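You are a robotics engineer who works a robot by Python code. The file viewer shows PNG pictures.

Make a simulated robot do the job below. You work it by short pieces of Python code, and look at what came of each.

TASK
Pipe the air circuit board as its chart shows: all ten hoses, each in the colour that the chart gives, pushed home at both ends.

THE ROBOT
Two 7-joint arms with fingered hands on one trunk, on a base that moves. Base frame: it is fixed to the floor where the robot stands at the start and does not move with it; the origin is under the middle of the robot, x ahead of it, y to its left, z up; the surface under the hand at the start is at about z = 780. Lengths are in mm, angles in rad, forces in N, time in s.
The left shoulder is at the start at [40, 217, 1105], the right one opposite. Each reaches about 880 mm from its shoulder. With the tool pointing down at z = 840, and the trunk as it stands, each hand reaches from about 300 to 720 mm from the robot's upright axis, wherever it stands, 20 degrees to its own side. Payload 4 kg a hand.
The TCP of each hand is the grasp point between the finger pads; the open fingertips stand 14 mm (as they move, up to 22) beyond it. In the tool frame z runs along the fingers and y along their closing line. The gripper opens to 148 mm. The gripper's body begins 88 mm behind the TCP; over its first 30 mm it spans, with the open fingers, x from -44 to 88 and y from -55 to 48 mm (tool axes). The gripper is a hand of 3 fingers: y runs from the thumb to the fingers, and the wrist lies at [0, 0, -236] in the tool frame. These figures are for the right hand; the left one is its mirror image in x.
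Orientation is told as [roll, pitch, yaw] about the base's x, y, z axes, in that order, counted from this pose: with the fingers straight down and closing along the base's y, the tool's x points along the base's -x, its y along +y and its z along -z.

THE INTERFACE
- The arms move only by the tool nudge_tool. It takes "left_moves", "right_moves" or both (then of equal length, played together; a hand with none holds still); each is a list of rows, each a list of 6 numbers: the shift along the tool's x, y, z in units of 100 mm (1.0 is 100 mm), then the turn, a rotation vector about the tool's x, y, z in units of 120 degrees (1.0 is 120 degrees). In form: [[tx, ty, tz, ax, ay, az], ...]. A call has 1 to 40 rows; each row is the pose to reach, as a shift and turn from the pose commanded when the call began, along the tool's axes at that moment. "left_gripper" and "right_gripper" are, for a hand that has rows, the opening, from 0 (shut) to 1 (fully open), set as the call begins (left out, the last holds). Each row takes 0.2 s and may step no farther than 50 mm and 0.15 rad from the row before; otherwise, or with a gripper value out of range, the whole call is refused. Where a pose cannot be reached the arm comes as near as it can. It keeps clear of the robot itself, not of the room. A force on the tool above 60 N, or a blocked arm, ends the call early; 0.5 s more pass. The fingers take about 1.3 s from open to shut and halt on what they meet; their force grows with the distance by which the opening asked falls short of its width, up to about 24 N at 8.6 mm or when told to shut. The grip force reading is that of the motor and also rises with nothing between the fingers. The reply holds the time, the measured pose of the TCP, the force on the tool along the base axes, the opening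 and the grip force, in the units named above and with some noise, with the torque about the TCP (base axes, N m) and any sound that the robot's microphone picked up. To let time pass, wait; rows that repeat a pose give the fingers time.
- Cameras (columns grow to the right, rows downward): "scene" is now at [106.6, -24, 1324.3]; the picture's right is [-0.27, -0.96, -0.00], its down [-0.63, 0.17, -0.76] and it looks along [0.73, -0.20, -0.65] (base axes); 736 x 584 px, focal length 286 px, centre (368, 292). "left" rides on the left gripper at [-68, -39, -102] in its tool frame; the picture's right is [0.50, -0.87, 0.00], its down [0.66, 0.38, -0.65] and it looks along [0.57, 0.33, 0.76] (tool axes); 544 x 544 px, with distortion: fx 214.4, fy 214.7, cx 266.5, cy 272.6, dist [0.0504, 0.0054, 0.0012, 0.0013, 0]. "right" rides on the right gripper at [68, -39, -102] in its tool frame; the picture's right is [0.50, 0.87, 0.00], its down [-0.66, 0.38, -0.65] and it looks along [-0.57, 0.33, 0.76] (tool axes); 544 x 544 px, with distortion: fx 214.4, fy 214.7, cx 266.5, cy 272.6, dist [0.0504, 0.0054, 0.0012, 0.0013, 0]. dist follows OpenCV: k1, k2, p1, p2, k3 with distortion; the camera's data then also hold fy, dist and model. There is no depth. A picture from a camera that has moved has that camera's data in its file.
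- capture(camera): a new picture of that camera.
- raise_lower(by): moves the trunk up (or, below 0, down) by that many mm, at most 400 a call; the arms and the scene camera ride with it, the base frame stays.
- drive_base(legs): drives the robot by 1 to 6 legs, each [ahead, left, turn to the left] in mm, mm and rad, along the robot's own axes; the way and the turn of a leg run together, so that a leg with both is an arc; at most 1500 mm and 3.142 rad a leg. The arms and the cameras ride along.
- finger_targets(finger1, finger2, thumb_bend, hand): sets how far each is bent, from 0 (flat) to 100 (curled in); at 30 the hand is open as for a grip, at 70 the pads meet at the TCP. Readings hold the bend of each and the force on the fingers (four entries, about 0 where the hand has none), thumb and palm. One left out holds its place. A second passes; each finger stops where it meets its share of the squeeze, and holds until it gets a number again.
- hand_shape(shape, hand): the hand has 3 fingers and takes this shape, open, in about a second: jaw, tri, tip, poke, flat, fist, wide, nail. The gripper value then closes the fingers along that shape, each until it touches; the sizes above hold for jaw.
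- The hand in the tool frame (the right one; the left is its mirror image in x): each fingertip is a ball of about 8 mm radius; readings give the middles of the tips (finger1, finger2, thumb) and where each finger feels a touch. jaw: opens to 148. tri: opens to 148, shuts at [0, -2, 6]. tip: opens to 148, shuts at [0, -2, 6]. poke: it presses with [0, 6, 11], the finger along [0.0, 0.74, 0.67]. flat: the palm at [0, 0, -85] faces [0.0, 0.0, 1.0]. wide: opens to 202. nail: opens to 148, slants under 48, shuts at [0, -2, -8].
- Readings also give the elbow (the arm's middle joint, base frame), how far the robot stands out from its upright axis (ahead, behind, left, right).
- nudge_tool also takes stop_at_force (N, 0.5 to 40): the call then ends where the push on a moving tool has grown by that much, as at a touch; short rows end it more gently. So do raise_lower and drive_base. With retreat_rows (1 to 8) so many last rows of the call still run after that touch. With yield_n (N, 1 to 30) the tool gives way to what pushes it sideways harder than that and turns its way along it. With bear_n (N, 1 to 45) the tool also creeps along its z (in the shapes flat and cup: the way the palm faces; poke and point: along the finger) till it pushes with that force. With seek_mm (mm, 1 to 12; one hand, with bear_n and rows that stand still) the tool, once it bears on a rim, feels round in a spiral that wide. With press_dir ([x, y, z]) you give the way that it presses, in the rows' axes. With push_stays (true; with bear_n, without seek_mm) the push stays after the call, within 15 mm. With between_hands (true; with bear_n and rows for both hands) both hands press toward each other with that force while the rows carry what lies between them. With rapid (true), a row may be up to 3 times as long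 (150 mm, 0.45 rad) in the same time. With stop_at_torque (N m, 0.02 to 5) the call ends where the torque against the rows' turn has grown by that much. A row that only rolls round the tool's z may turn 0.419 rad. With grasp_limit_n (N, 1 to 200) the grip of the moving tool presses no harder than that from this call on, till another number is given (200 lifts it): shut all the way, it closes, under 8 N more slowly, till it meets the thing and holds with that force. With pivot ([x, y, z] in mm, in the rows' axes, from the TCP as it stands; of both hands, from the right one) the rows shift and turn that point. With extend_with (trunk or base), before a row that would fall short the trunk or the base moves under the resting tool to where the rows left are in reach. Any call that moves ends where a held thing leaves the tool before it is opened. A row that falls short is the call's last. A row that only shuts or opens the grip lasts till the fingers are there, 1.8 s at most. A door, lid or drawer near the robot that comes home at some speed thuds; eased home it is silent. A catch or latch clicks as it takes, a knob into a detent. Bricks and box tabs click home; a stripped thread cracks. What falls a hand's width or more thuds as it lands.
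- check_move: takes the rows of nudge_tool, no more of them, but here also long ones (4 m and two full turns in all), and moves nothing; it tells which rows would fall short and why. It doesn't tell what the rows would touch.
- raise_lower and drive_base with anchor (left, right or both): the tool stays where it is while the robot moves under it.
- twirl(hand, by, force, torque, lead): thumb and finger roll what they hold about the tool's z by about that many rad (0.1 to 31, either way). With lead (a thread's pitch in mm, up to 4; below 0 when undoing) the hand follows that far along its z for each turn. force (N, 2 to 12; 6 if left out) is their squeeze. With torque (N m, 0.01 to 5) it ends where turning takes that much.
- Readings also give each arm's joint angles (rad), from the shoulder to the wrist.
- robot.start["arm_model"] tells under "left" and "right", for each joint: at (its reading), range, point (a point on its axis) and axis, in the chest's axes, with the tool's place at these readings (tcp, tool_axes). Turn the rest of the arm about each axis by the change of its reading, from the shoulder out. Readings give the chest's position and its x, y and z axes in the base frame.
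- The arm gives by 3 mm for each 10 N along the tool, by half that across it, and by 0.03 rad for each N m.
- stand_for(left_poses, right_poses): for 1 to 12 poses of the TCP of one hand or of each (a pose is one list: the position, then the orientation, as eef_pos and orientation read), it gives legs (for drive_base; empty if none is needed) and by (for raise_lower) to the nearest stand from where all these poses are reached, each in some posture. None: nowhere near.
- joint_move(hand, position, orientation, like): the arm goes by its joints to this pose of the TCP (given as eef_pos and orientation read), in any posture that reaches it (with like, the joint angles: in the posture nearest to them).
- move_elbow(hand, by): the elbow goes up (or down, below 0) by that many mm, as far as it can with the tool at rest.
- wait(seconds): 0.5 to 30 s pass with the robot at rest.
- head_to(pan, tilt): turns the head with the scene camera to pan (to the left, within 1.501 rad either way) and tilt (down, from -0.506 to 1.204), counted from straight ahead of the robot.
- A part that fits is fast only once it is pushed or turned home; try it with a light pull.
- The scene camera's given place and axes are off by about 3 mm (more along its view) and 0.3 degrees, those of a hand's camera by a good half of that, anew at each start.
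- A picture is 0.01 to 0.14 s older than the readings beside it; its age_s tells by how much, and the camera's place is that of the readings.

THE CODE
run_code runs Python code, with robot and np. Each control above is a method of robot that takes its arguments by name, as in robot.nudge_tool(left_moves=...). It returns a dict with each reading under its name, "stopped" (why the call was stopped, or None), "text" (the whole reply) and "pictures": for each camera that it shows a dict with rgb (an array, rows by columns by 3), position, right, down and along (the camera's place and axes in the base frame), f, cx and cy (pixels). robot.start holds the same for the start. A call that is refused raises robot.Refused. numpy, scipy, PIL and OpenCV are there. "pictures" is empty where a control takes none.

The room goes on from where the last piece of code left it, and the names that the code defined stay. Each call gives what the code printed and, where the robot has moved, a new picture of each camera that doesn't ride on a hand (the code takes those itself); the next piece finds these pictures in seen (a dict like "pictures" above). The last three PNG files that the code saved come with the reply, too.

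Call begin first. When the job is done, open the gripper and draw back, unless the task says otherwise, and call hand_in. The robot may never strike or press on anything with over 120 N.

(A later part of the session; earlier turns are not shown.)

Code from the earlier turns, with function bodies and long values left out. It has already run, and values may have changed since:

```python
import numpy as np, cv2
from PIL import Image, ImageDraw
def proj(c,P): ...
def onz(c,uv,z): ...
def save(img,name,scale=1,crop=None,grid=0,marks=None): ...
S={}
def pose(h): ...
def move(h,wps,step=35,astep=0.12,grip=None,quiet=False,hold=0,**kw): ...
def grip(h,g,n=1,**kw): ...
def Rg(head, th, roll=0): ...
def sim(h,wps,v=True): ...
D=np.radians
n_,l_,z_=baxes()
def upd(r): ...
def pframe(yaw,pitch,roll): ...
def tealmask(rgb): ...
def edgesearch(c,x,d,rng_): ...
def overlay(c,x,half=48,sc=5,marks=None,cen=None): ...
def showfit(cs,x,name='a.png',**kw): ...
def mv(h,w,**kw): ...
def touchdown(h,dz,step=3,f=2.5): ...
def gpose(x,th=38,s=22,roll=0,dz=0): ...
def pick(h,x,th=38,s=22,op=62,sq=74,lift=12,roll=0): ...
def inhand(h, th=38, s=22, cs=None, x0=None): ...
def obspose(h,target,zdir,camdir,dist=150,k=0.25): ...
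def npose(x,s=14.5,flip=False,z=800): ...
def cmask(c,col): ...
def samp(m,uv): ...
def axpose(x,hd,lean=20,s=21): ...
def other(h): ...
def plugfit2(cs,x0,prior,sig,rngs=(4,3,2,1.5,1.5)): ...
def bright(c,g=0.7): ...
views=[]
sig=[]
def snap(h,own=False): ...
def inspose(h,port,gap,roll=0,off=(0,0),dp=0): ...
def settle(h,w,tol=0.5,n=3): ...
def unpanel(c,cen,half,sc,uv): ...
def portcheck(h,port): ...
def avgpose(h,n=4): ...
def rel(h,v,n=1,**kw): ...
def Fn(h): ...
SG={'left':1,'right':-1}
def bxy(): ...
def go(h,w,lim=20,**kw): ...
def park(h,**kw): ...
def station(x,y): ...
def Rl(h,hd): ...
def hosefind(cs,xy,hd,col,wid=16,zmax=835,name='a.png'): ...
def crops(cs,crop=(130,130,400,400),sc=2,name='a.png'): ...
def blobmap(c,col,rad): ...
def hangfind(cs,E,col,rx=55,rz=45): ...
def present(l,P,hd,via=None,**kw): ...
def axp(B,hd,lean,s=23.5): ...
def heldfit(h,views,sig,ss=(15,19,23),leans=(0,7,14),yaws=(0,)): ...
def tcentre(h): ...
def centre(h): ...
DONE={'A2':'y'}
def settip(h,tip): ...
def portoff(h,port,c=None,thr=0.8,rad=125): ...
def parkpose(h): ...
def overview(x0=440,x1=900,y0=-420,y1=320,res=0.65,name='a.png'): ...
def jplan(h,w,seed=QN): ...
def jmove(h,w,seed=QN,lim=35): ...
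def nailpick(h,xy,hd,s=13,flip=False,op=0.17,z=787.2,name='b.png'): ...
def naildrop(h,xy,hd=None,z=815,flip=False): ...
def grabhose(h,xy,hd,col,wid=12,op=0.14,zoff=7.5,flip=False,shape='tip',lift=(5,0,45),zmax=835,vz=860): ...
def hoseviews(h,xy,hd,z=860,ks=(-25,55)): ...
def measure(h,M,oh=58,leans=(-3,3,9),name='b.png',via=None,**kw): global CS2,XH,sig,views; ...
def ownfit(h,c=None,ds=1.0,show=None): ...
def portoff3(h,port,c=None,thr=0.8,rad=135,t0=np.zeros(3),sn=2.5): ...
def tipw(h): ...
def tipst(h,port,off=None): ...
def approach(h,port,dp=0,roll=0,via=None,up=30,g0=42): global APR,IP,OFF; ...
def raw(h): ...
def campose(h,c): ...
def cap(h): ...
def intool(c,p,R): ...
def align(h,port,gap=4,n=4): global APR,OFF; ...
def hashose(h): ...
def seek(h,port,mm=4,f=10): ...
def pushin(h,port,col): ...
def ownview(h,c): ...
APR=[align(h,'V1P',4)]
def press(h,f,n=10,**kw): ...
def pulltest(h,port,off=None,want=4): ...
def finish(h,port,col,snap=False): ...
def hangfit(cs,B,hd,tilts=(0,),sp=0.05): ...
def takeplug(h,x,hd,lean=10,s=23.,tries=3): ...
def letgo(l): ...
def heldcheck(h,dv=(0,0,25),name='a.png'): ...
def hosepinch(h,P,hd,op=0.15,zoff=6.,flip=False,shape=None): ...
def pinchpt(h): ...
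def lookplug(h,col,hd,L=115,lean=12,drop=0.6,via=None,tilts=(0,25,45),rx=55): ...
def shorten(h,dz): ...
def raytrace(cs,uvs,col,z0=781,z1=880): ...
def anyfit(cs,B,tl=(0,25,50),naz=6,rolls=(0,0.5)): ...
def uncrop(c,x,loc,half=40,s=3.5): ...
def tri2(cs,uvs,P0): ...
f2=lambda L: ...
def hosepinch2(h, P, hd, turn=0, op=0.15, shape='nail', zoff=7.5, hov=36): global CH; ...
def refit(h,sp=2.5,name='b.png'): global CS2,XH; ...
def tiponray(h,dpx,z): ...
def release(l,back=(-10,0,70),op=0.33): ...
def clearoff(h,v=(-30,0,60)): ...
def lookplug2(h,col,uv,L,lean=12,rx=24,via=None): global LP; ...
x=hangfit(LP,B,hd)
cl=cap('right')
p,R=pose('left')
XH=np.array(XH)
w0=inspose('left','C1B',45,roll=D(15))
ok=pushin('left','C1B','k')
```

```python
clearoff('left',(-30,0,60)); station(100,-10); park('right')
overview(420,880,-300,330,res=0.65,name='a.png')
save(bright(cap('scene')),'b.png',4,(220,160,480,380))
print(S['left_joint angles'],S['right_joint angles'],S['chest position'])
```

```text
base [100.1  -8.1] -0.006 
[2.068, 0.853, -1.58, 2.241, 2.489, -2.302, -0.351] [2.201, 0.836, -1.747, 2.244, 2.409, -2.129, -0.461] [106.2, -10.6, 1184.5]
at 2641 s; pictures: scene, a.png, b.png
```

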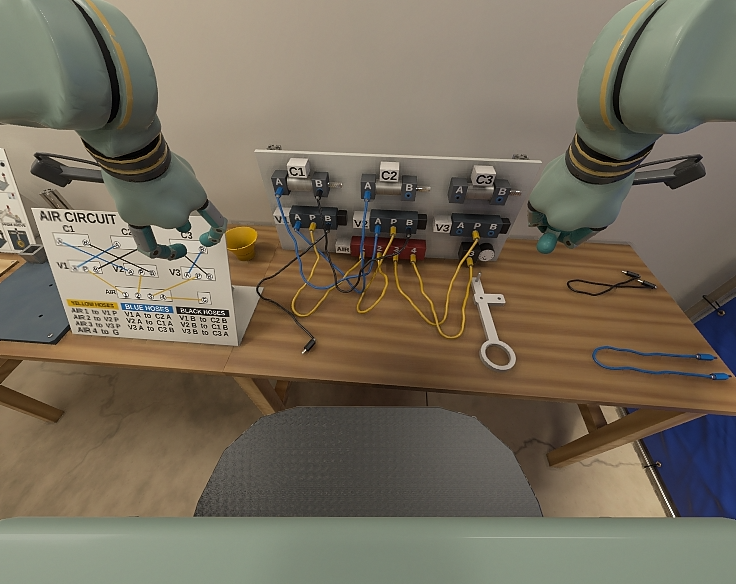

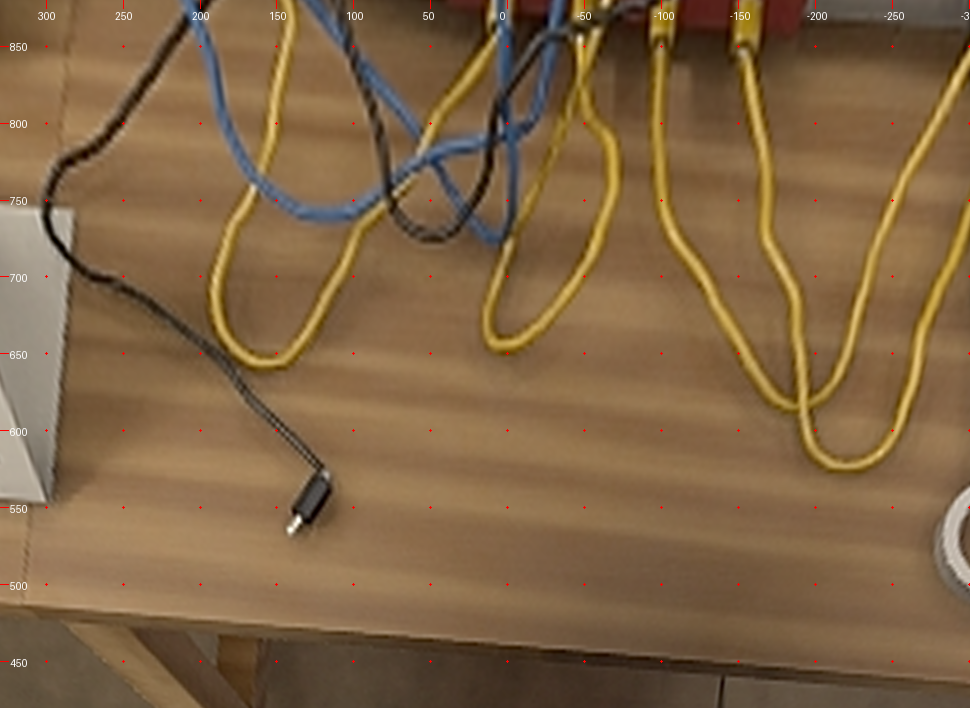

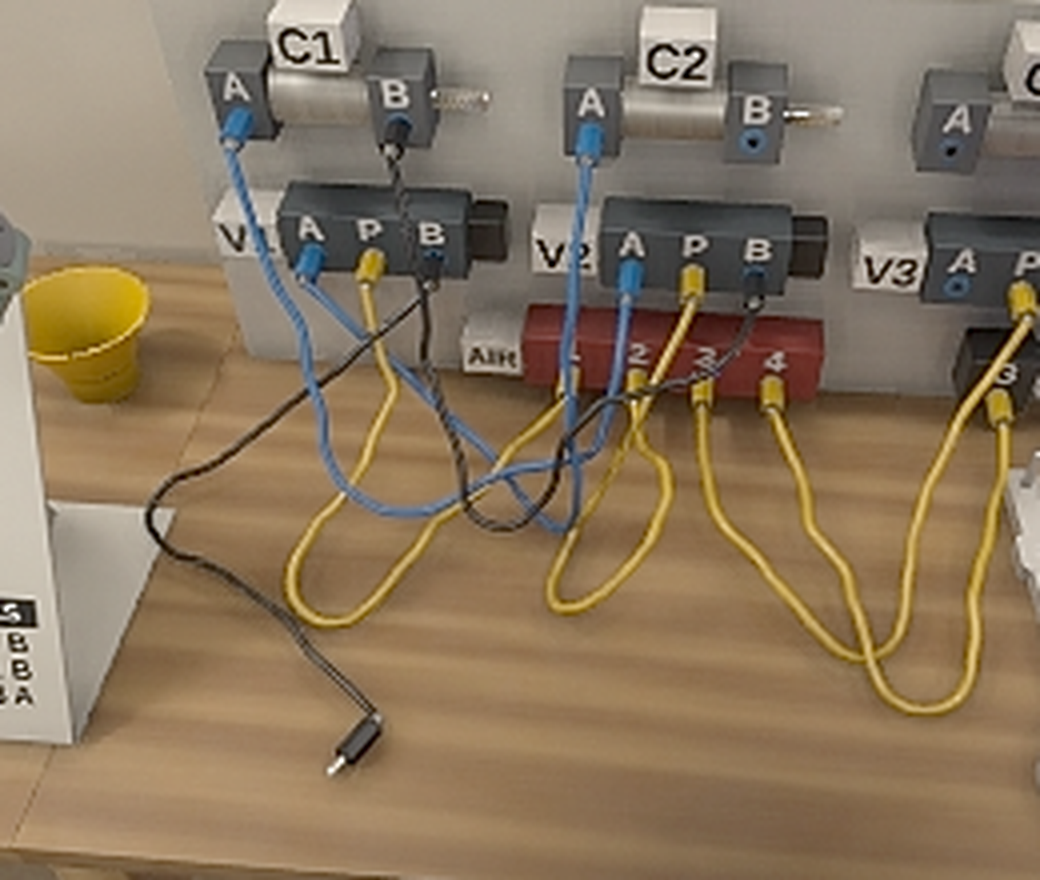

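```python
R=Rl('left',D(-135))
go('left',[(np.array([600,150,1020.]),Rl('left',D(-110))),(np.array([615,190,900.]),R),(np.array([615,195,880.]),R)],grip=0.5); upd(robot.wait(seconds=0.5)); ca=cap('left')
go('left',(np.array([645,150,880.]),R)); upd(robot.wait(seconds=0.5)); cb=cap('left')
P,hh=hosefind([ca,cb],(668,214),D(-132),'k',wid=14,zmax=825,name='b.png')
save(bright(ca,0.8),'a.png',1.3)
```

```text
hose [668.19 213.83 794.  ] hd -132 slope -0.3 score 0.09
at 2646 s; pictures: scene, b.png, a.png
```

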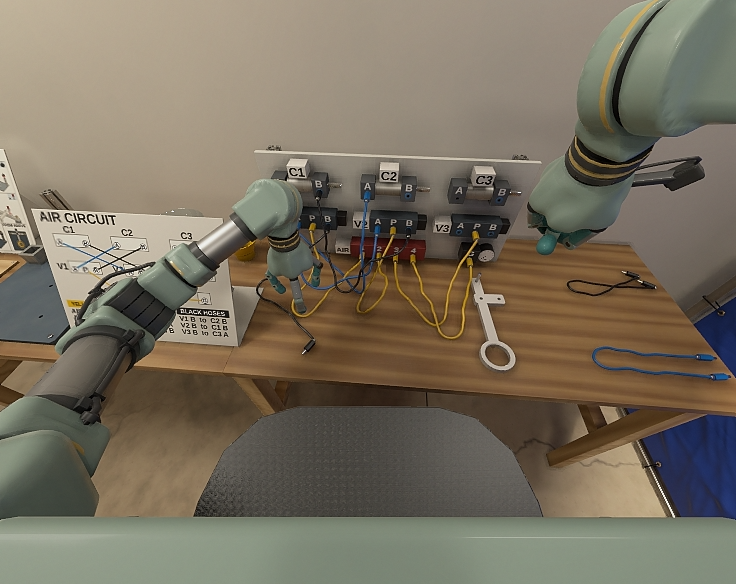

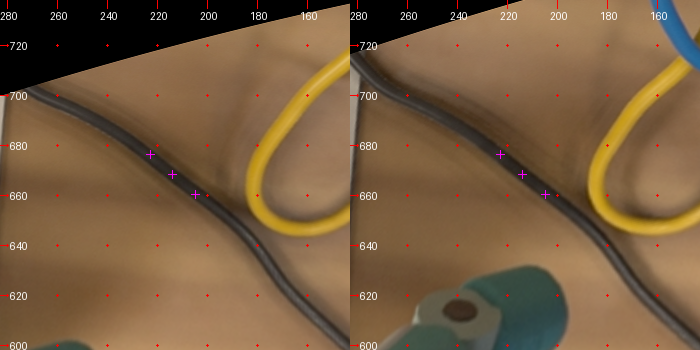

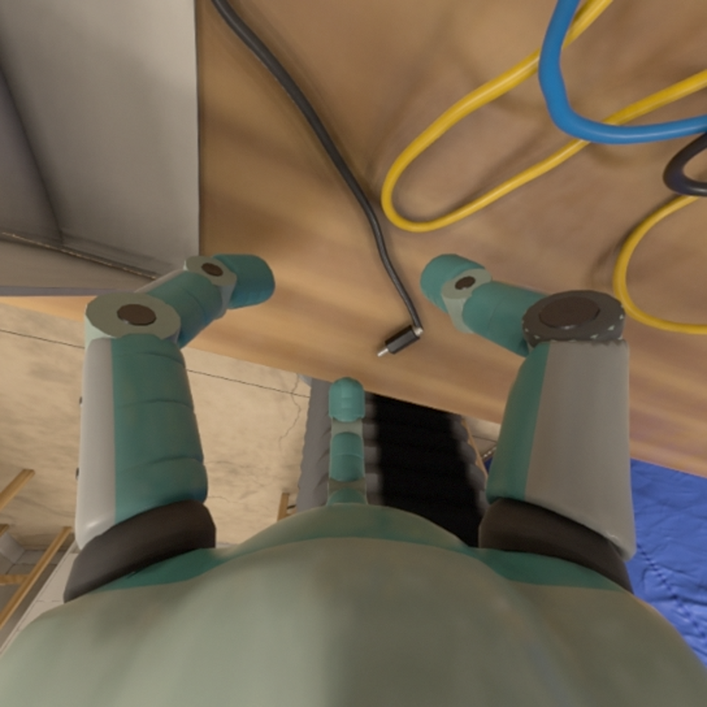

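```python
go('left',(np.array([655,195,870.]),Rl('left',hh)),grip=0.15)
hosepinch('left',P+[0,0,-0.5],hh,op=0.15,zoff=6.5,shape='tip')
c0=cap('left')
p,R=pose('left'); go('left',(p+[-10,-10,35],R),step=8); upd(robot.wait(seconds=0.5)); print(S['left_ft_force'],S['left_fingertips'])
Image.fromarray(np.hstack([np.array(save(bright(c,0.8),None,1.5,(80,40,440,400))) for c in (c0,cap('left'))])).save('a.png')
```

```text
tip down [-0.56  0.66 -0.7 ]
w 0.0 15.2 [[-5.0, 2.9, 6.7], [3.4, 2.3, 6.6], [0.4, -3.5, 6.3]]
[-0.9, -1.3, -1.0] [[-5.0, 2.9, 6.7], [4.2, 3.4, 5.9], [-0.4, -4.7, 6.6]]
at 2658 s; pictures: scene, a.png
```

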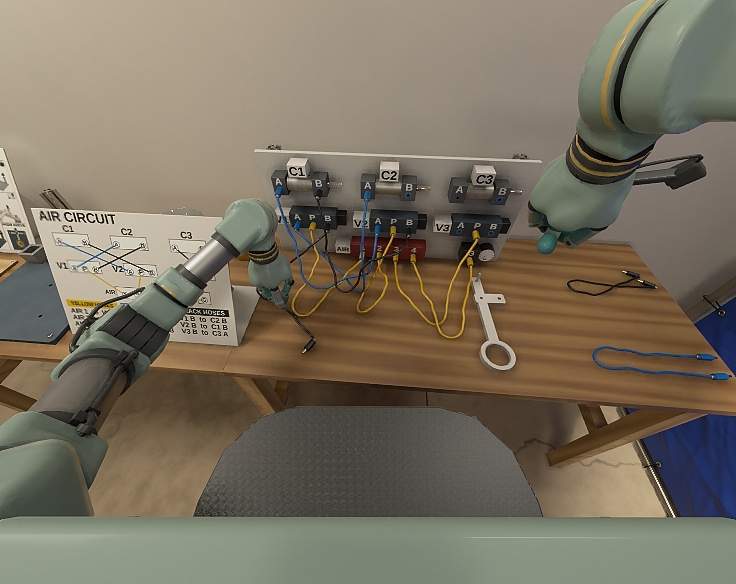

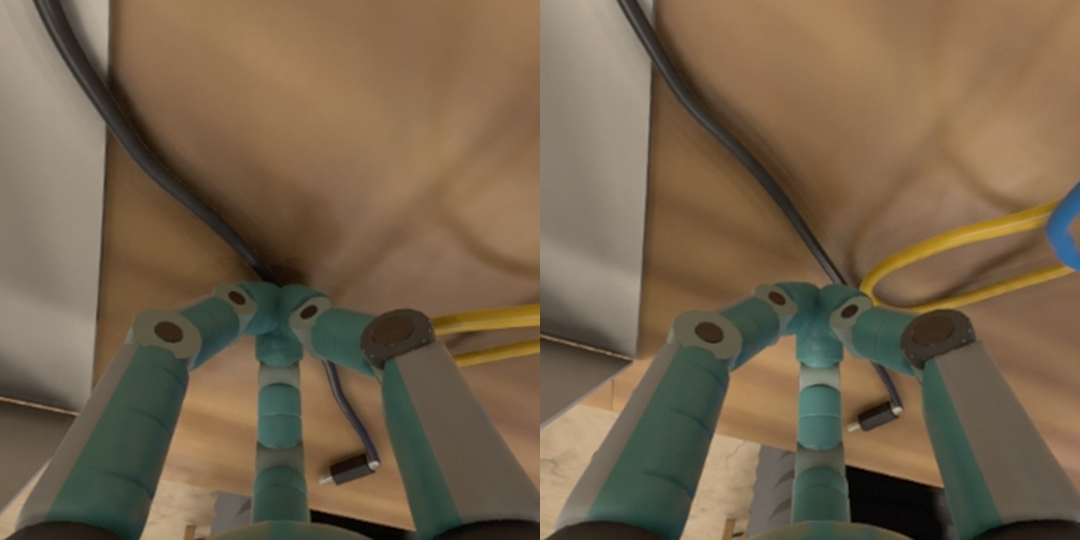

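```python
R=Rl('left',D(-135))
go('left',(np.array([630,205,860.]),R),grip=0.45); upd(robot.wait(seconds=0.5)); ca=cap('left')
go('left',(np.array([660,160,865.]),R)); upd(robot.wait(seconds=0.5)); cb=cap('left')
P,hh=hosefind([ca,cb],(668,214),D(-132),'k',wid=12,zmax=805,name='b.png')
go('left',(np.array([620,160,900.]),Rl('left',hh)))
hosepinch2('left',P,hh,op=0.16,hov=60)
c0=cap('left')
p,R=pose('left'); go('left',(p+[-10,-10,30],R),step=8); upd(robot.wait(seconds=0.5)); print(S['left_gripper_width'],S['left_fingertips'])
Image.fromarray(np.hstack([np.array(save(bright(c,0.8),None,1.5,(80,40,440,400))) for c in (c0,cap('left'))])).save('a.png')
```

```text
hose [669.67 212.49 793.  ] hd -132 slope -0.15 score 0.09
nail down [-0.24 -2.1   0.6 ]
w 4.6 12.1 [[-8.5, 5.0, -7.9], [10.0, 6.5, -7.4], [-0.5, -9.4, -8.5]]
4.6 [[-8.5, 5.0, -7.9], [9.8, 5.7, -8.6], [-0.5, -9.4, -8.5]]
at 2679 s; pictures: scene, b.png, a.png
```

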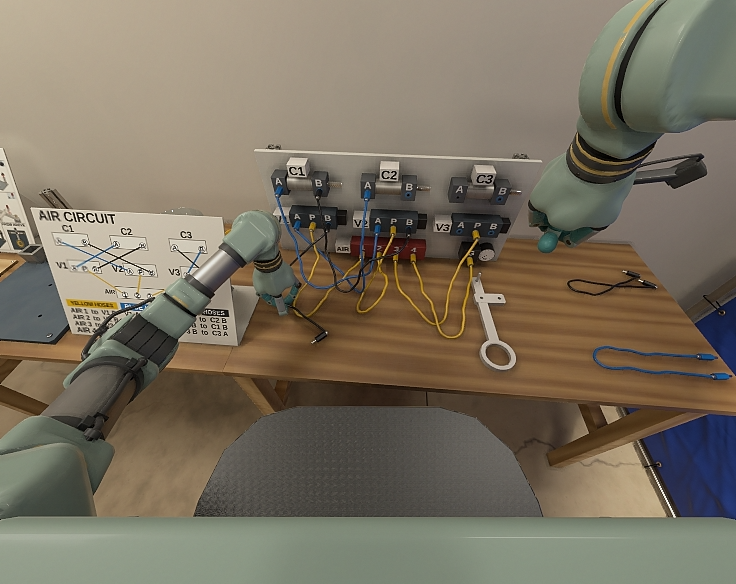

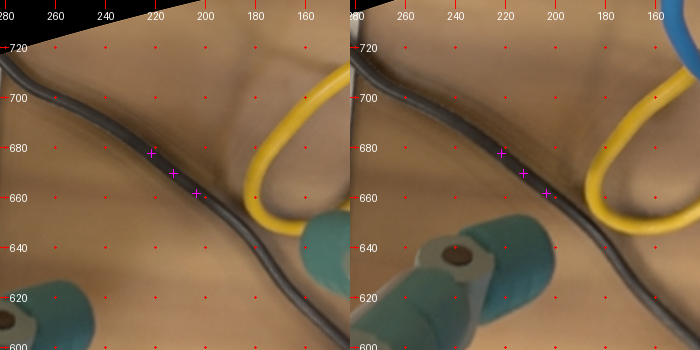

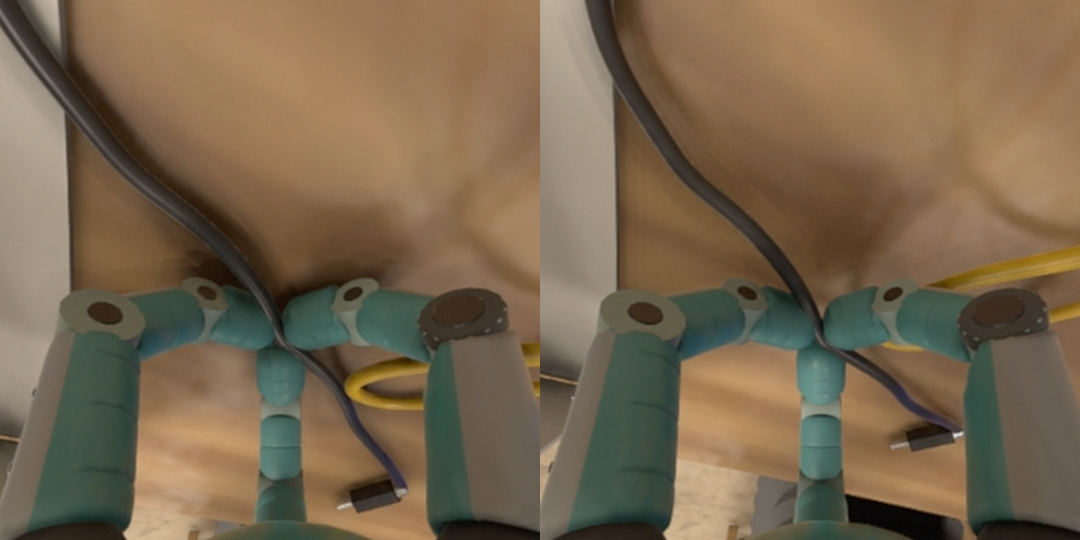

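```python
go('left',[(np.array([615,180,890.]),Rl('left',D(-130))),(np.array([590,100,965.]),Rl('left',D(-118)))],step=10,astep=0.08); upd(robot.wait(seconds=1.5)); print(S['left_gripper_width'],S['left_ft_force'])
save(bright(cap('scene')),'b.png',3.5,(230,220,460,410))
```

```text
4.5 [-1.0, 0.1, -0.5]
at 2686 s; pictures: scene, b.png
```

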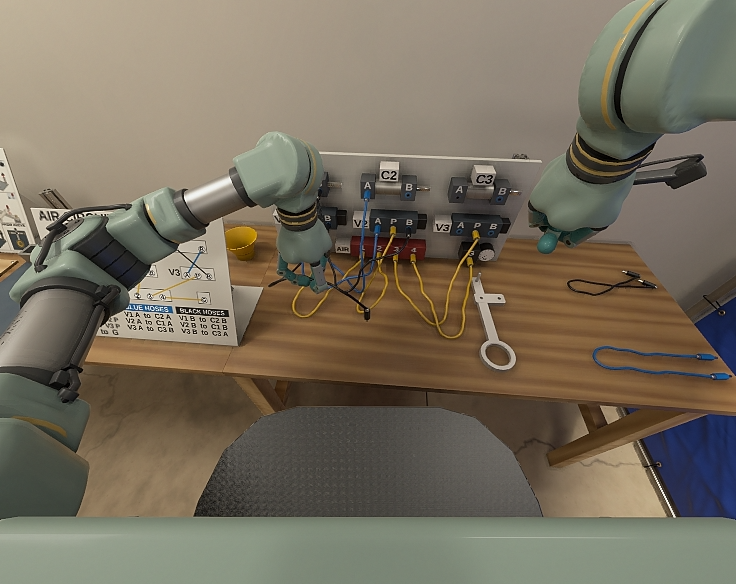

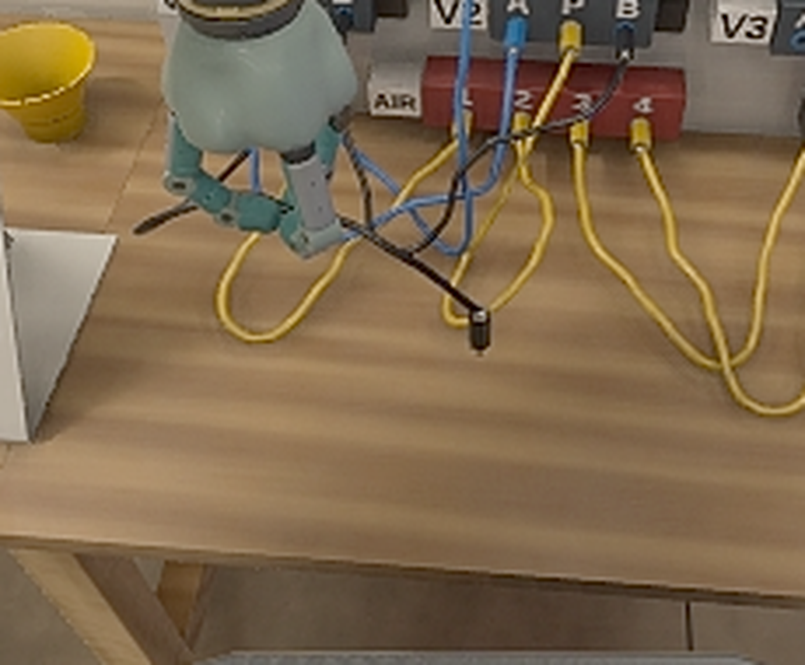

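```python
def lookplug2(h,col,uv,L,lean=12,via=None):
    l=other(h); pp=pinchpt(l); sc0=cap('scene')
    E=onz(sc0,uv,pp[2]-0.56*L-14); v=E-pp; hd=np.arctan2(v[1],v[0]); print('guess',E,round(np.degrees(hd)))
    hd=np.clip(hd*SG[h],D(65),D(110))*SG[h]; d=np.array([np.cos(hd),np.sin(hd),0])
    p,R=axp(E,hd,lean)
    if S[h+'_shape']!='tip': upd(robot.hand_shape(shape='tip',hand=h))
    w1=(p+d*60+[-20,0,75],R); w2=(p+d*45+[0,0,25],R)
    go(h,(via or [])+[(w1[0]+d*50+[0,0,30],R),w1],grip=0.55); upd(robot.wait(seconds=0.5)); c1=cap(h); sc=cap('scene')
    go(h,w2); upd(robot.wait(seconds=0.5)); c2=cap(h)
    global LP; LP=[c1,c2,sc]
    ray=np.array([onz(sc0,uv,z) for z in np.arange(E[2]-40,E[2]+40,1.5)]); g=np.arange(-6,6.1,1.5)
    Pq=(ray[:,None,None]+g[None,:,None,None]*np.array([1.,0,0])+g[None,None,:,None]*np.array([0,1.,0])).reshape(len(ray),-1,3); s=1
    for c in (c1,c2):
        m=blobmap(c,col,7.*c['f']/np.linalg.norm(E-c['position']))*(~tealmask(c['rgb']))
        s=s*np.mean([samp(m.astype(np.float32),proj(c,Pq+[0,0,t])) for t in (-9,-3,3,9)],0)**2
    i=np.unravel_index(s.argmax(),s.shape); B=Pq[i]; v=B-pp; hd2=np.arctan2(v[1],v[0]); print('blob',B,round(float(s[i])**0.25,2))
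    x=hangfit(LP,B,hd2,tilts=(0,25,45)); print('rel',v,'hd',round(np.degrees(hd2)))
    Image.fromarray(np.hstack([overlay(bright(c1),x,45,3.4),overlay(bright(c2),x,45,3.4),overlay(bright(sc),x,30,5.1)])).save('a.png')
    return x,hd2
x,hd=lookplug2('right','k',(367,315),138)
```

```text
guess [573.46 -12.53 881.41] -100
blob [572.41 -14.02 884.91] 0.4
hang [574.57 -12.03 873.9 ] [-0.01 -0.02 -1.  ] tilt 1 0.72
rel [ -20.09 -112.98  -87.78] hd -100
at 2693 s; pictures: scene, a.png
```

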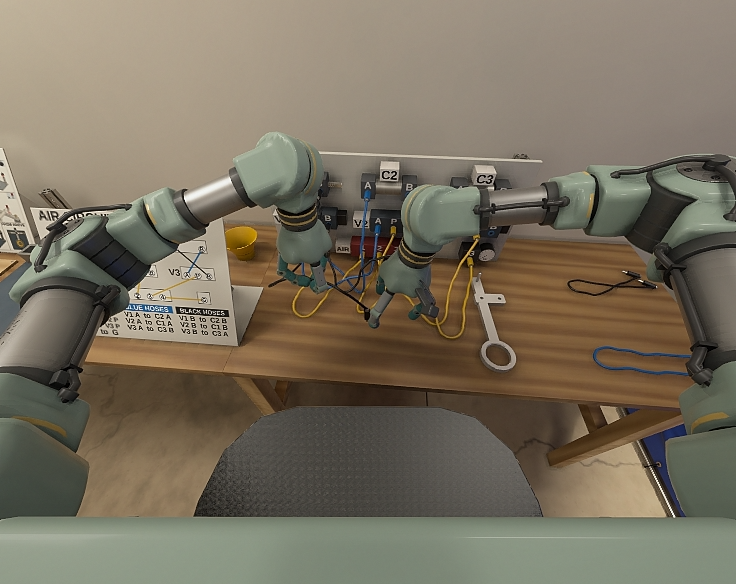

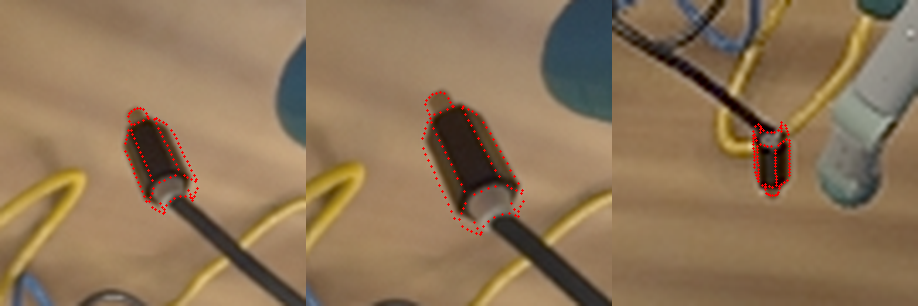

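```python
takeplug('right',x,hd,lean=12,s=23)
release('left',(-10,50,70),op=0.38); cl=cap('left')
Image.fromarray(np.hstack([np.array(Image.open('a.png')),cv2.resize(np.array(save(bright(cl,0.8),None,1)),(280,280))])).save('a.png')
p,R=pose('left'); go('left',(p+[-10,30,20],Rl('left',D(-95))))
p,R=pose('right'); go('right',(p+[30,0,70],R),step=15)
station(85,-50)
measure('right',(670,-50,960),oh=50,leans=(0,6,12)); print(S['right_ft_force'])
```

```text
refit [0.02 1.34 0.04] 0.75
recentre [-0.35  0.12 -0.27] 0.71
w 9.3 [21.2, 19.4] centre [-1.31  1.47  6.1 ] 7.0
recentre [-0.69  0.32 -0.26] 0.68
w 11.1 [20.0, 20.7] centre [-2.37 -0.53  5.37] 7.1
base [ 85.  -50.6] 0.002 
top [(np.float64(0.42), [-3.0, -4.3, 32.0]), (np.float64(0.41), [-0.7, -3.3, 40.1]), (np.float64(0.4), [-3.7, -3.1, 32.3])]
held: s 15.0 yaw 3.6 pitch 10.3 score 0.42 shifts [-0.63 -0.78  0.23  1.32  0.13  0.03] tip [-3.19 -4.36 31.89]
left [1.899, 0.759, -2.431, 1.988, -0.698, -0.382, -2.925]
[-0.6, -0.2, 0.8]
at 2742 s; pictures: scene, a.png, b.png
```

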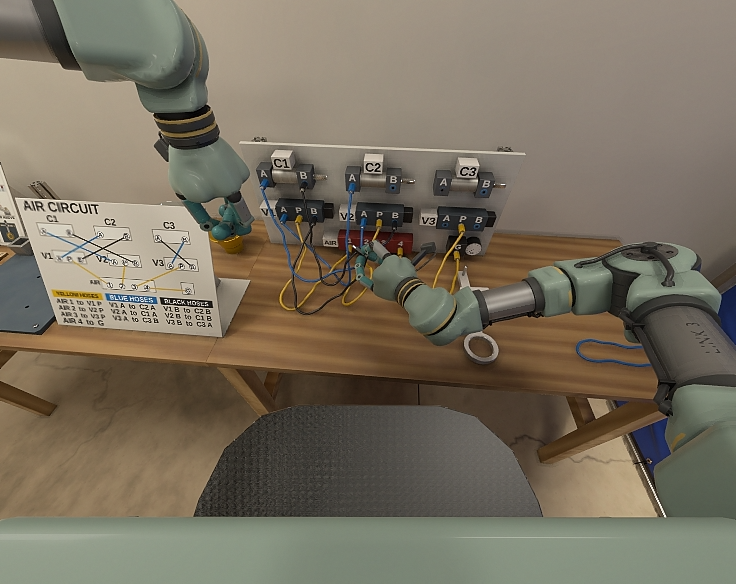

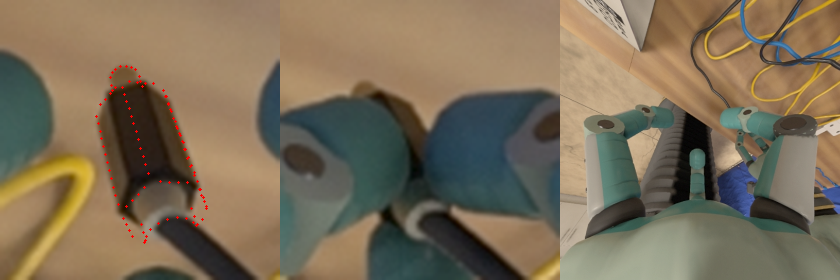

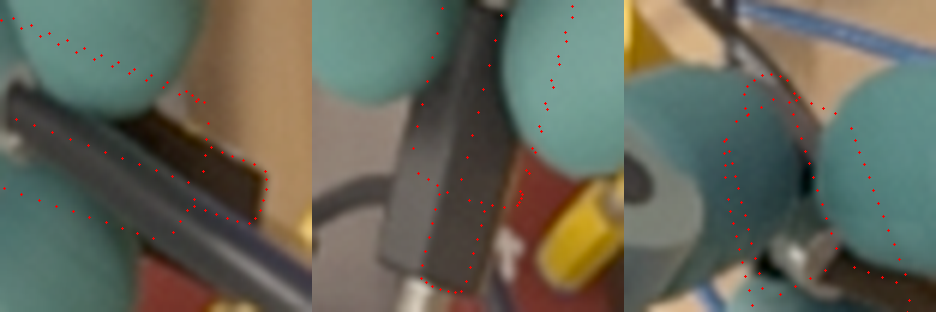

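```python
XH,CS2=heldfit('right',views,sig,ss=(25,28),leans=(4,10,16),yaws=(0,8,14))
refit('right',sp=1.5)
print(S['right_fingertips'],S['right_finger forces'],S['right_gripper_width'])
```

```text
top [(np.float64(0.56), [-10.7, -9.8, 41.0]), (np.float64(0.55), [-10.0, -9.7, 42.3]), (np.float64(0.54), [-9.5, -9.2, 41.1])]
held: s 26.4 yaw 13.9 pitch 15.3 score 0.54 shifts [-0.47 -0.26 -0.98  0.1   0.16 -0.08] tip [-9.99 -9.77 41.34]
top [(0.58, [-10.0, -10.5, 41.3]), (0.57, [-9.3, -9.5, 41.4]), (0.56, [-9.9, -10.1, 41.5]), (0.56, [-9.2, -10.3, 41.5])]
yaw 14.7 pitch 16.2 shifts [-0.22 -0.16 -0.03  0.15  0.04 -0.02] tip [ -9.99 -10.52  41.32] centre [-1.29  0.35  5.32]
[[7.6, 5.6, 4.7], [-10.8, 7.7, 5.7], [0.3, -11.0, 4.2]] [16.3, 18.4, 0.1, 0.0, 19.6, 0.0] 10.9
at 2742 s; pictures: b.png
```

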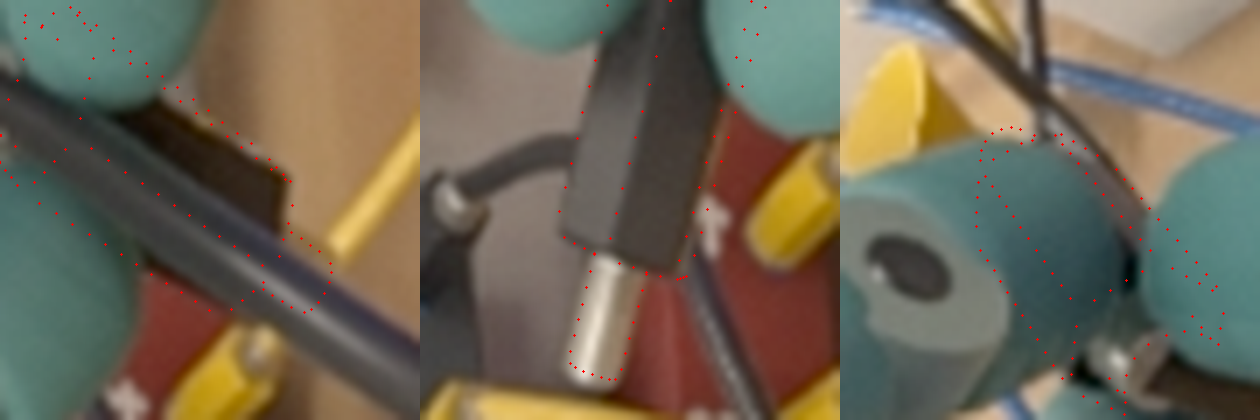

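```python
w0=inspose('right','C2B',45); print(w0[0],w0[1][:,2])
station(120,-50)
sim('right',[(np.array([700,-80,1020.]),w0[1]),w0,inspose('right','C2B',-12)])
approach('right','C2B',dp=0,up=10,via=[(np.array([700,-80,1020.]),w0[1])])
Image.fromarray(np.hstack(APR)).save('a.png'); print(S['right_ft_force'],S['right_fingertips'])
```

```text
[ 751.53 -104.   1017.54] [ 0.91 -0.31 -0.29]
base [118.8 -50.6] -0.002 
sim q [ 1.31  0.18 -1.49  1.58  0.77 -2.12 -0.83] err [0.06 0.  ] {'board': 89, 'chart': 288, 'table': 130, 'tarp': 685, 'wall': 272, 'arm': 115}
off3 n,l,z [ 0.    0.07 -1.01] ['C2B'] res 0.0
no rings
  err n,l,z [0.42 0.59 0.07]
no rings
  err n,l,z [-0.87 -1.07  0.52]
[-0.8, 0.3, -0.7] [[6.5, 4.2, 4.2], [-10.6, 6.2, 4.6], [-0.4, -10.0, 4.3]]
at 2754 s; pictures: scene, a.png
```

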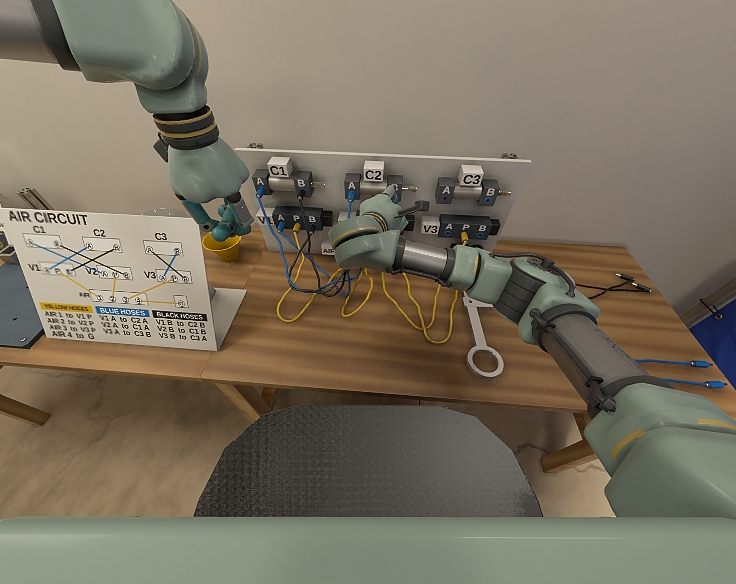

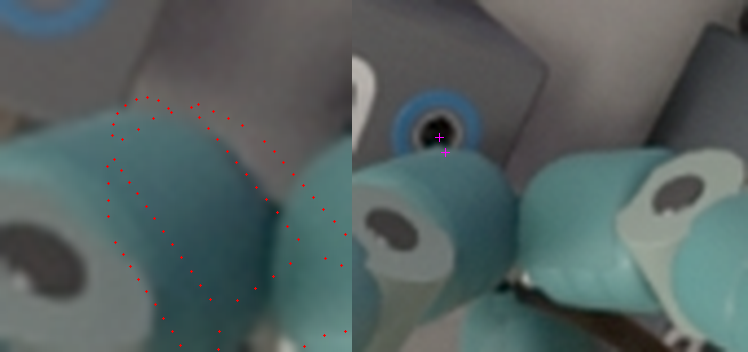

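```python
print(S['right_gripper_width'],S['right_finger forces'])
p,R=pose('right')
r=move('right',(p-n_*45,R),step=8,stop_at_force=4,quiet=True)
T=pinchpt('right')
wo=obspose('left',T,[np.cos(D(-60)),np.sin(D(-60)),-0.45],[np.sin(D(60)),np.cos(D(60)),0.6],dist=230,k=0.1)
print(wo[0]); sim('left',wo)
Image.fromarray(np.hstack([np.array(save(bright(cap(h),0.8),None,1)) for h in ('right','left')])).save('a.png')
```

```text
9.7 [10.1, 16.2, 0.0, 0.0, 18.6, 0.0]
[ 646.9   -20.15 1044.33]
sim q [ 1.56  0.85 -1.67  2.11  1.08 -0.46 -2.41] err [0.03 0.  ] {'board': 166, 'chart': 162, 'table': 264, 'tarp': 1200, 'wall': 347, 'arm': 12}
at 2756 s; pictures: scene, a.png
```

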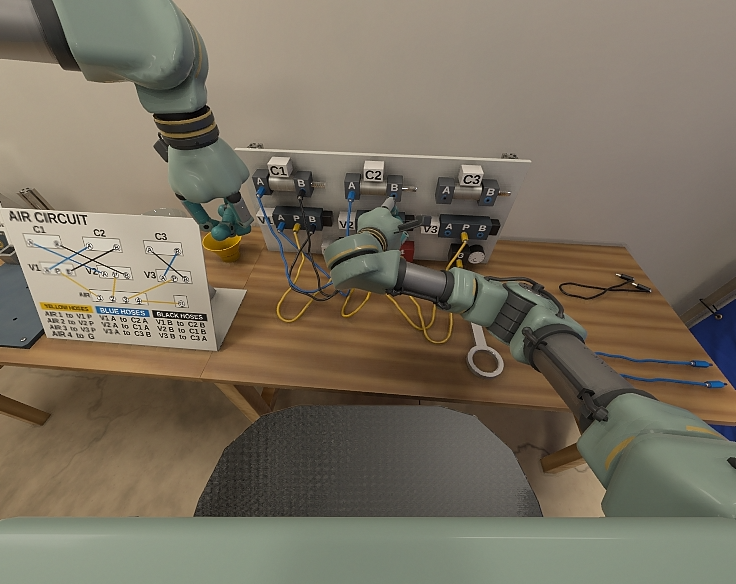

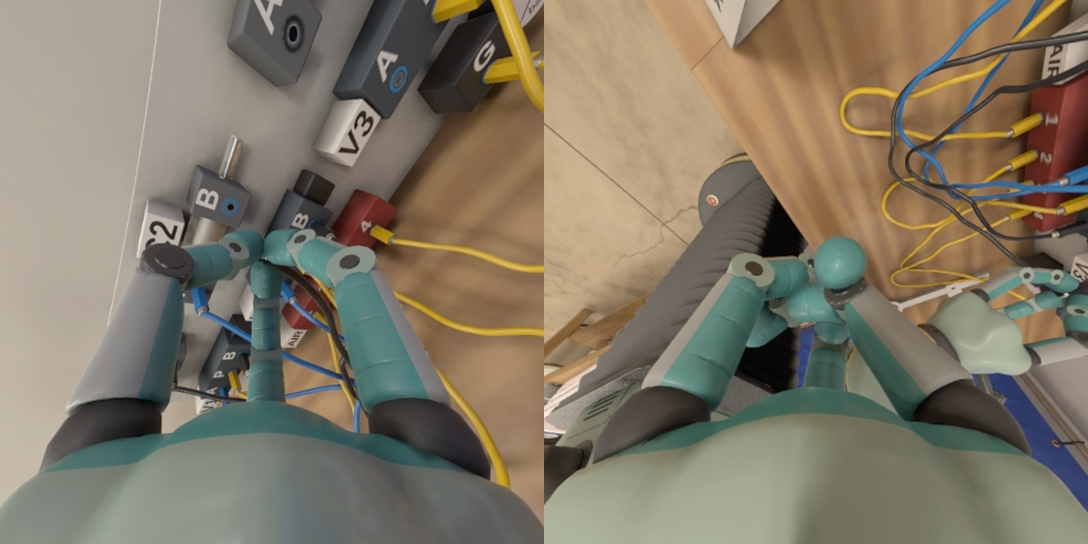

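```python
p,R=pose('right')
go('right',[(np.array([660,-80,990.]),R),(np.array([600,-60,930.]),Rg(D(-40),D(35))),(np.array([560,-60,870.]),Rg(D(-100),D(-5)))],step=12,astep=0.08)
print(S['right_gripper_width'],S['right_finger forces']); c0=cap('right')
touchdown('right',62,step=4,f=3); print(pose('right')[0])
grip('right',0.25,n=3); p,R=pose('right'); mv('right',(p+[0,-20,70],R),step=12)
park('right'); park('left')
overview(420,880,-300,330,res=0.65,name='a.png')
save(bright(c0,0.8),'b.png',1)
```

```text
7.0 [2.3, 4.4, 0.0, 0.0, 3.3, 0.0]
[559.3 -60.4 827.6]
at 2780 s; pictures: scene, a.png, b.png
```

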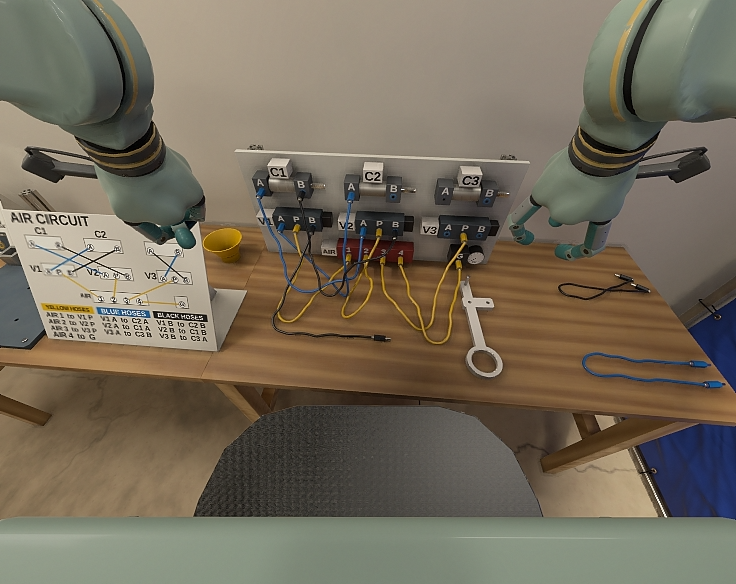

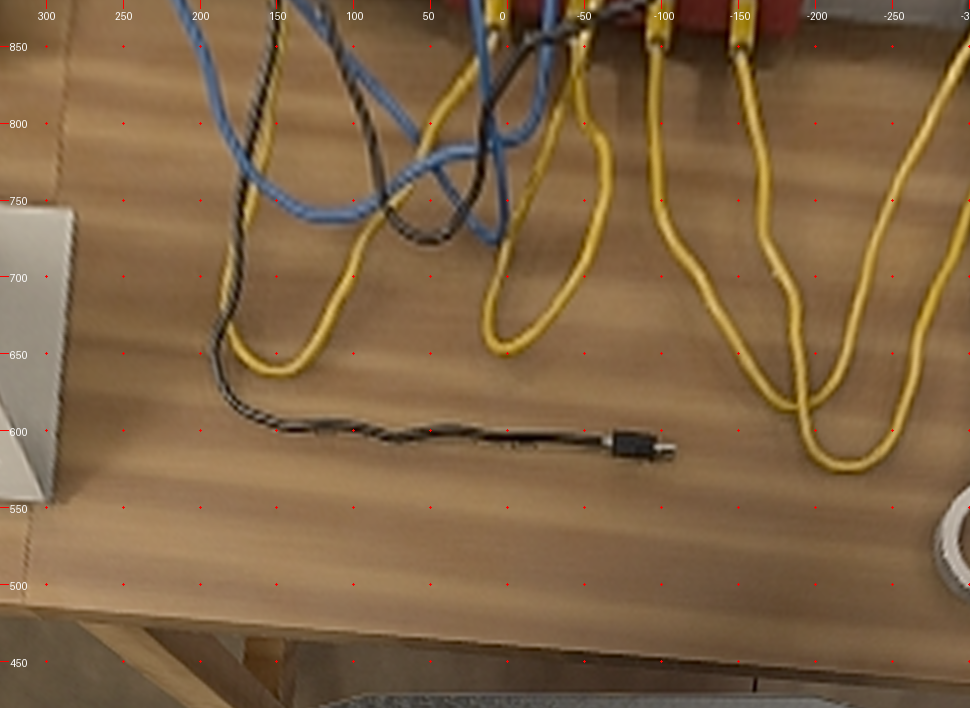

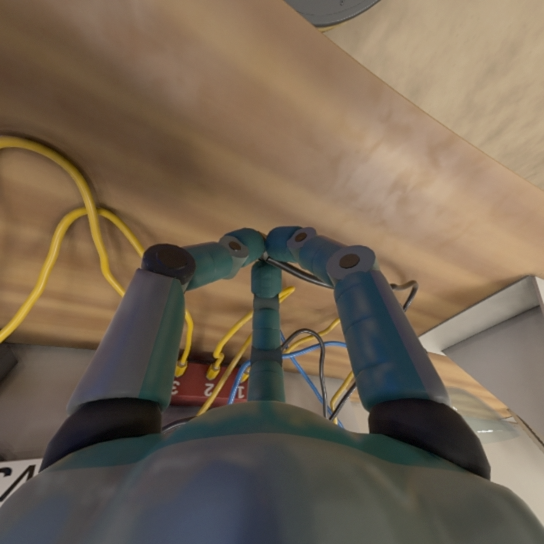

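```python
station(100,-40)
cs=hoseviews('left',(585,70),D(-92),z=880,ks=(-35,20))
P,hh=hosefind(cs,(598,62),D(-88),'k',wid=12,zmax=815,name='a.png')
go('left',(np.array([560,60,900.]),Rl('left',hh)))
hosepinch2('left',P,hh,op=0.16,hov=50)
p,R=pose('left'); go('left',(p+[0,0,30],R),step=8); upd(robot.wait(seconds=0.5)); print(S['left_gripper_width'],S['left_fingertips'])
go('left',[(np.array([590,65,900.]),Rl('left',D(-100))),(np.array([590,60,965.]),Rl('left',D(-108)))],step=10,astep=0.08); upd(robot.wait(seconds=1.5)); print(S['left_gripper_width'],S['left_ft_force'])
save(bright(cap('scene')),'b.png',3.5,(230,220,460,410))
```

```text
base [101.6 -42. ] 0.001 
hose [596.5   61.95 786.  ] hd -78 slope 0.3 score 0.1
nail down [ 1.04 -1.24 -1.5 ]
w 5.6 12.1 [[-9.2, 6.1, -8.2], [10.2, 5.0, -8.1], [0.9, -11.4, -9.5]]
5.5 [[-9.2, 6.1, -8.2], [10.2, 5.0, -8.1], [-0.1, -9.3, -8.7]]
5.3 [-0.8, 0.6, -0.5]
at 2806 s; pictures: scene, a.png, b.png
```

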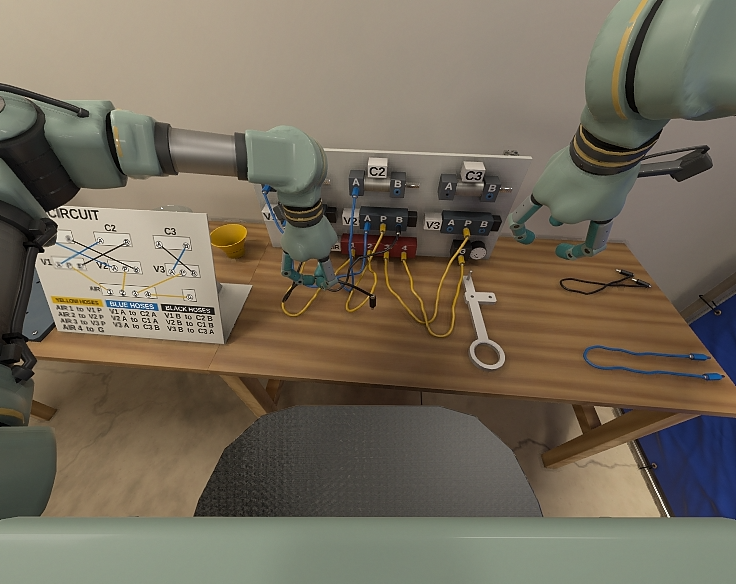

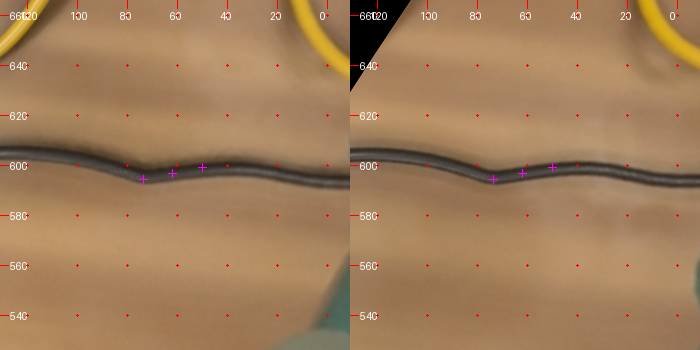

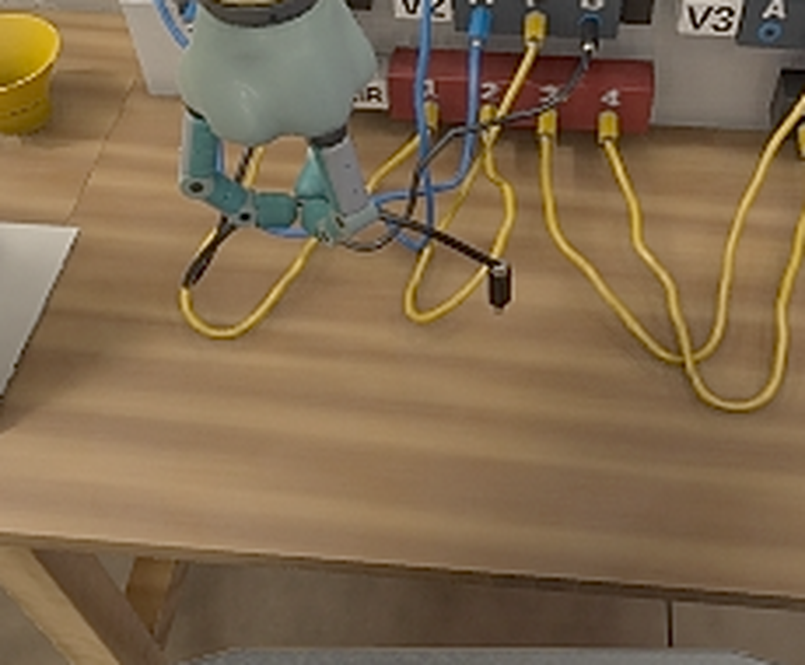

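```python
x,hd=lookplug2('right','k',(372.6,302.5),128)
import shutil; shutil.copy('a.png','c.png')
takeplug('right',x,hd,lean=12,s=19.5)
```

```text
guess [599.12 -54.05 885.82] -87
blob [579.29 -57.84 916.32] 0.41
hang [583.4  -52.38 897.67] [ 0.01 -0.03 -1.  ] tilt 2 0.68
rel [ -13.72 -117.11  -55.18] hd -97
refit [ 1.66  0.3  -1.57] 0.77
recentre [-0.19  2.17 -0.74] 0.81
w 11.0 [20.2, 20.5] centre [-0.45  2.37  5.1 ] 7.0
at 2821 s; pictures: scene, c.png, a.png
```

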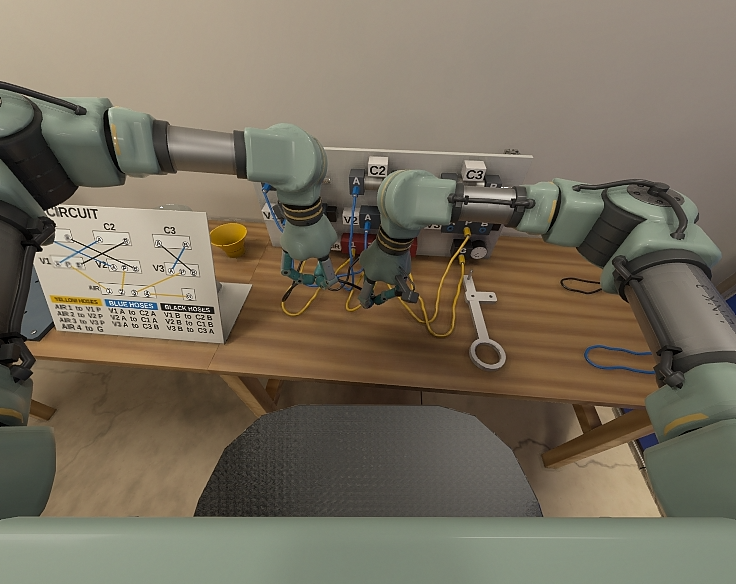

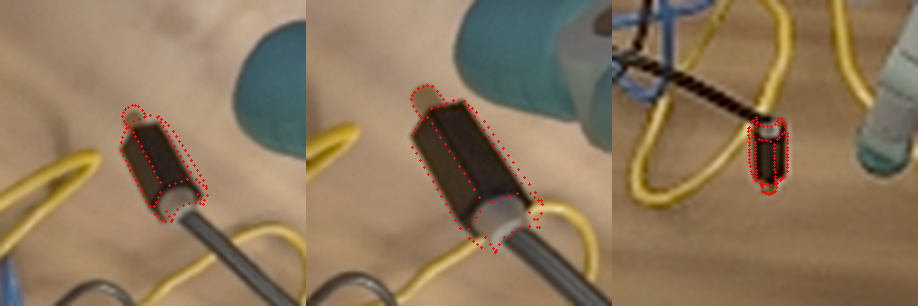

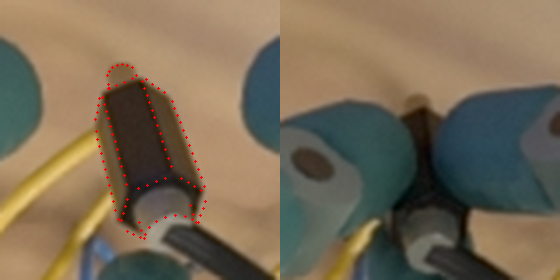

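```python
release('left',(-10,50,70),op=0.36); cl=cap('left')
save(bright(cl,0.8),'a.png',0.6)
p,R=pose('left'); go('left',(p+[-10,40,20],Rl('left',D(-95))))
p,R=pose('right'); go('right',(p+[30,0,50],R),step=15)
station(85,-55)
measure('right',(670,-60,960),oh=50,leans=(0,6,12)); print(S['right_ft_force'])
refit('right',sp=0.8)
```

```text
base [ 85.1 -52.9] 0.001 
top [(np.float64(0.56), [-0.6, 2.4, 35.7]), (np.float64(0.56), [-1.0, 1.4, 36.4]), (np.float64(0.51), [-1.0, -0.8, 35.1])]
held: s 19.9 yaw 0.6 pitch -0.4 score 0.56 shifts [-1.15  0.95 -0.43  0.18  0.25  0.11] tip [-0.52  2.3  35.67]
left [1.887, 0.745, -2.416, 1.99, 2.311, 0.4, -0.04]
[-0.1, 0.3, -0.2]
top [(0.57, [-1.0, 2.2, 36.0]), (0.55, [-1.4, 1.3, 35.8]), (0.54, [-1.0, 2.1, 35.7]), (0.54, [-0.9, 1.6, 35.8])]
yaw 0.9 pitch 0.2 shifts [-0.1   0.46 -0.47 -0.37  0.13  0.05] tip [-0.97  2.16 36.01] centre [-0.25  1.44  3.73]
at 2855 s; pictures: scene, a.png, b.png
```

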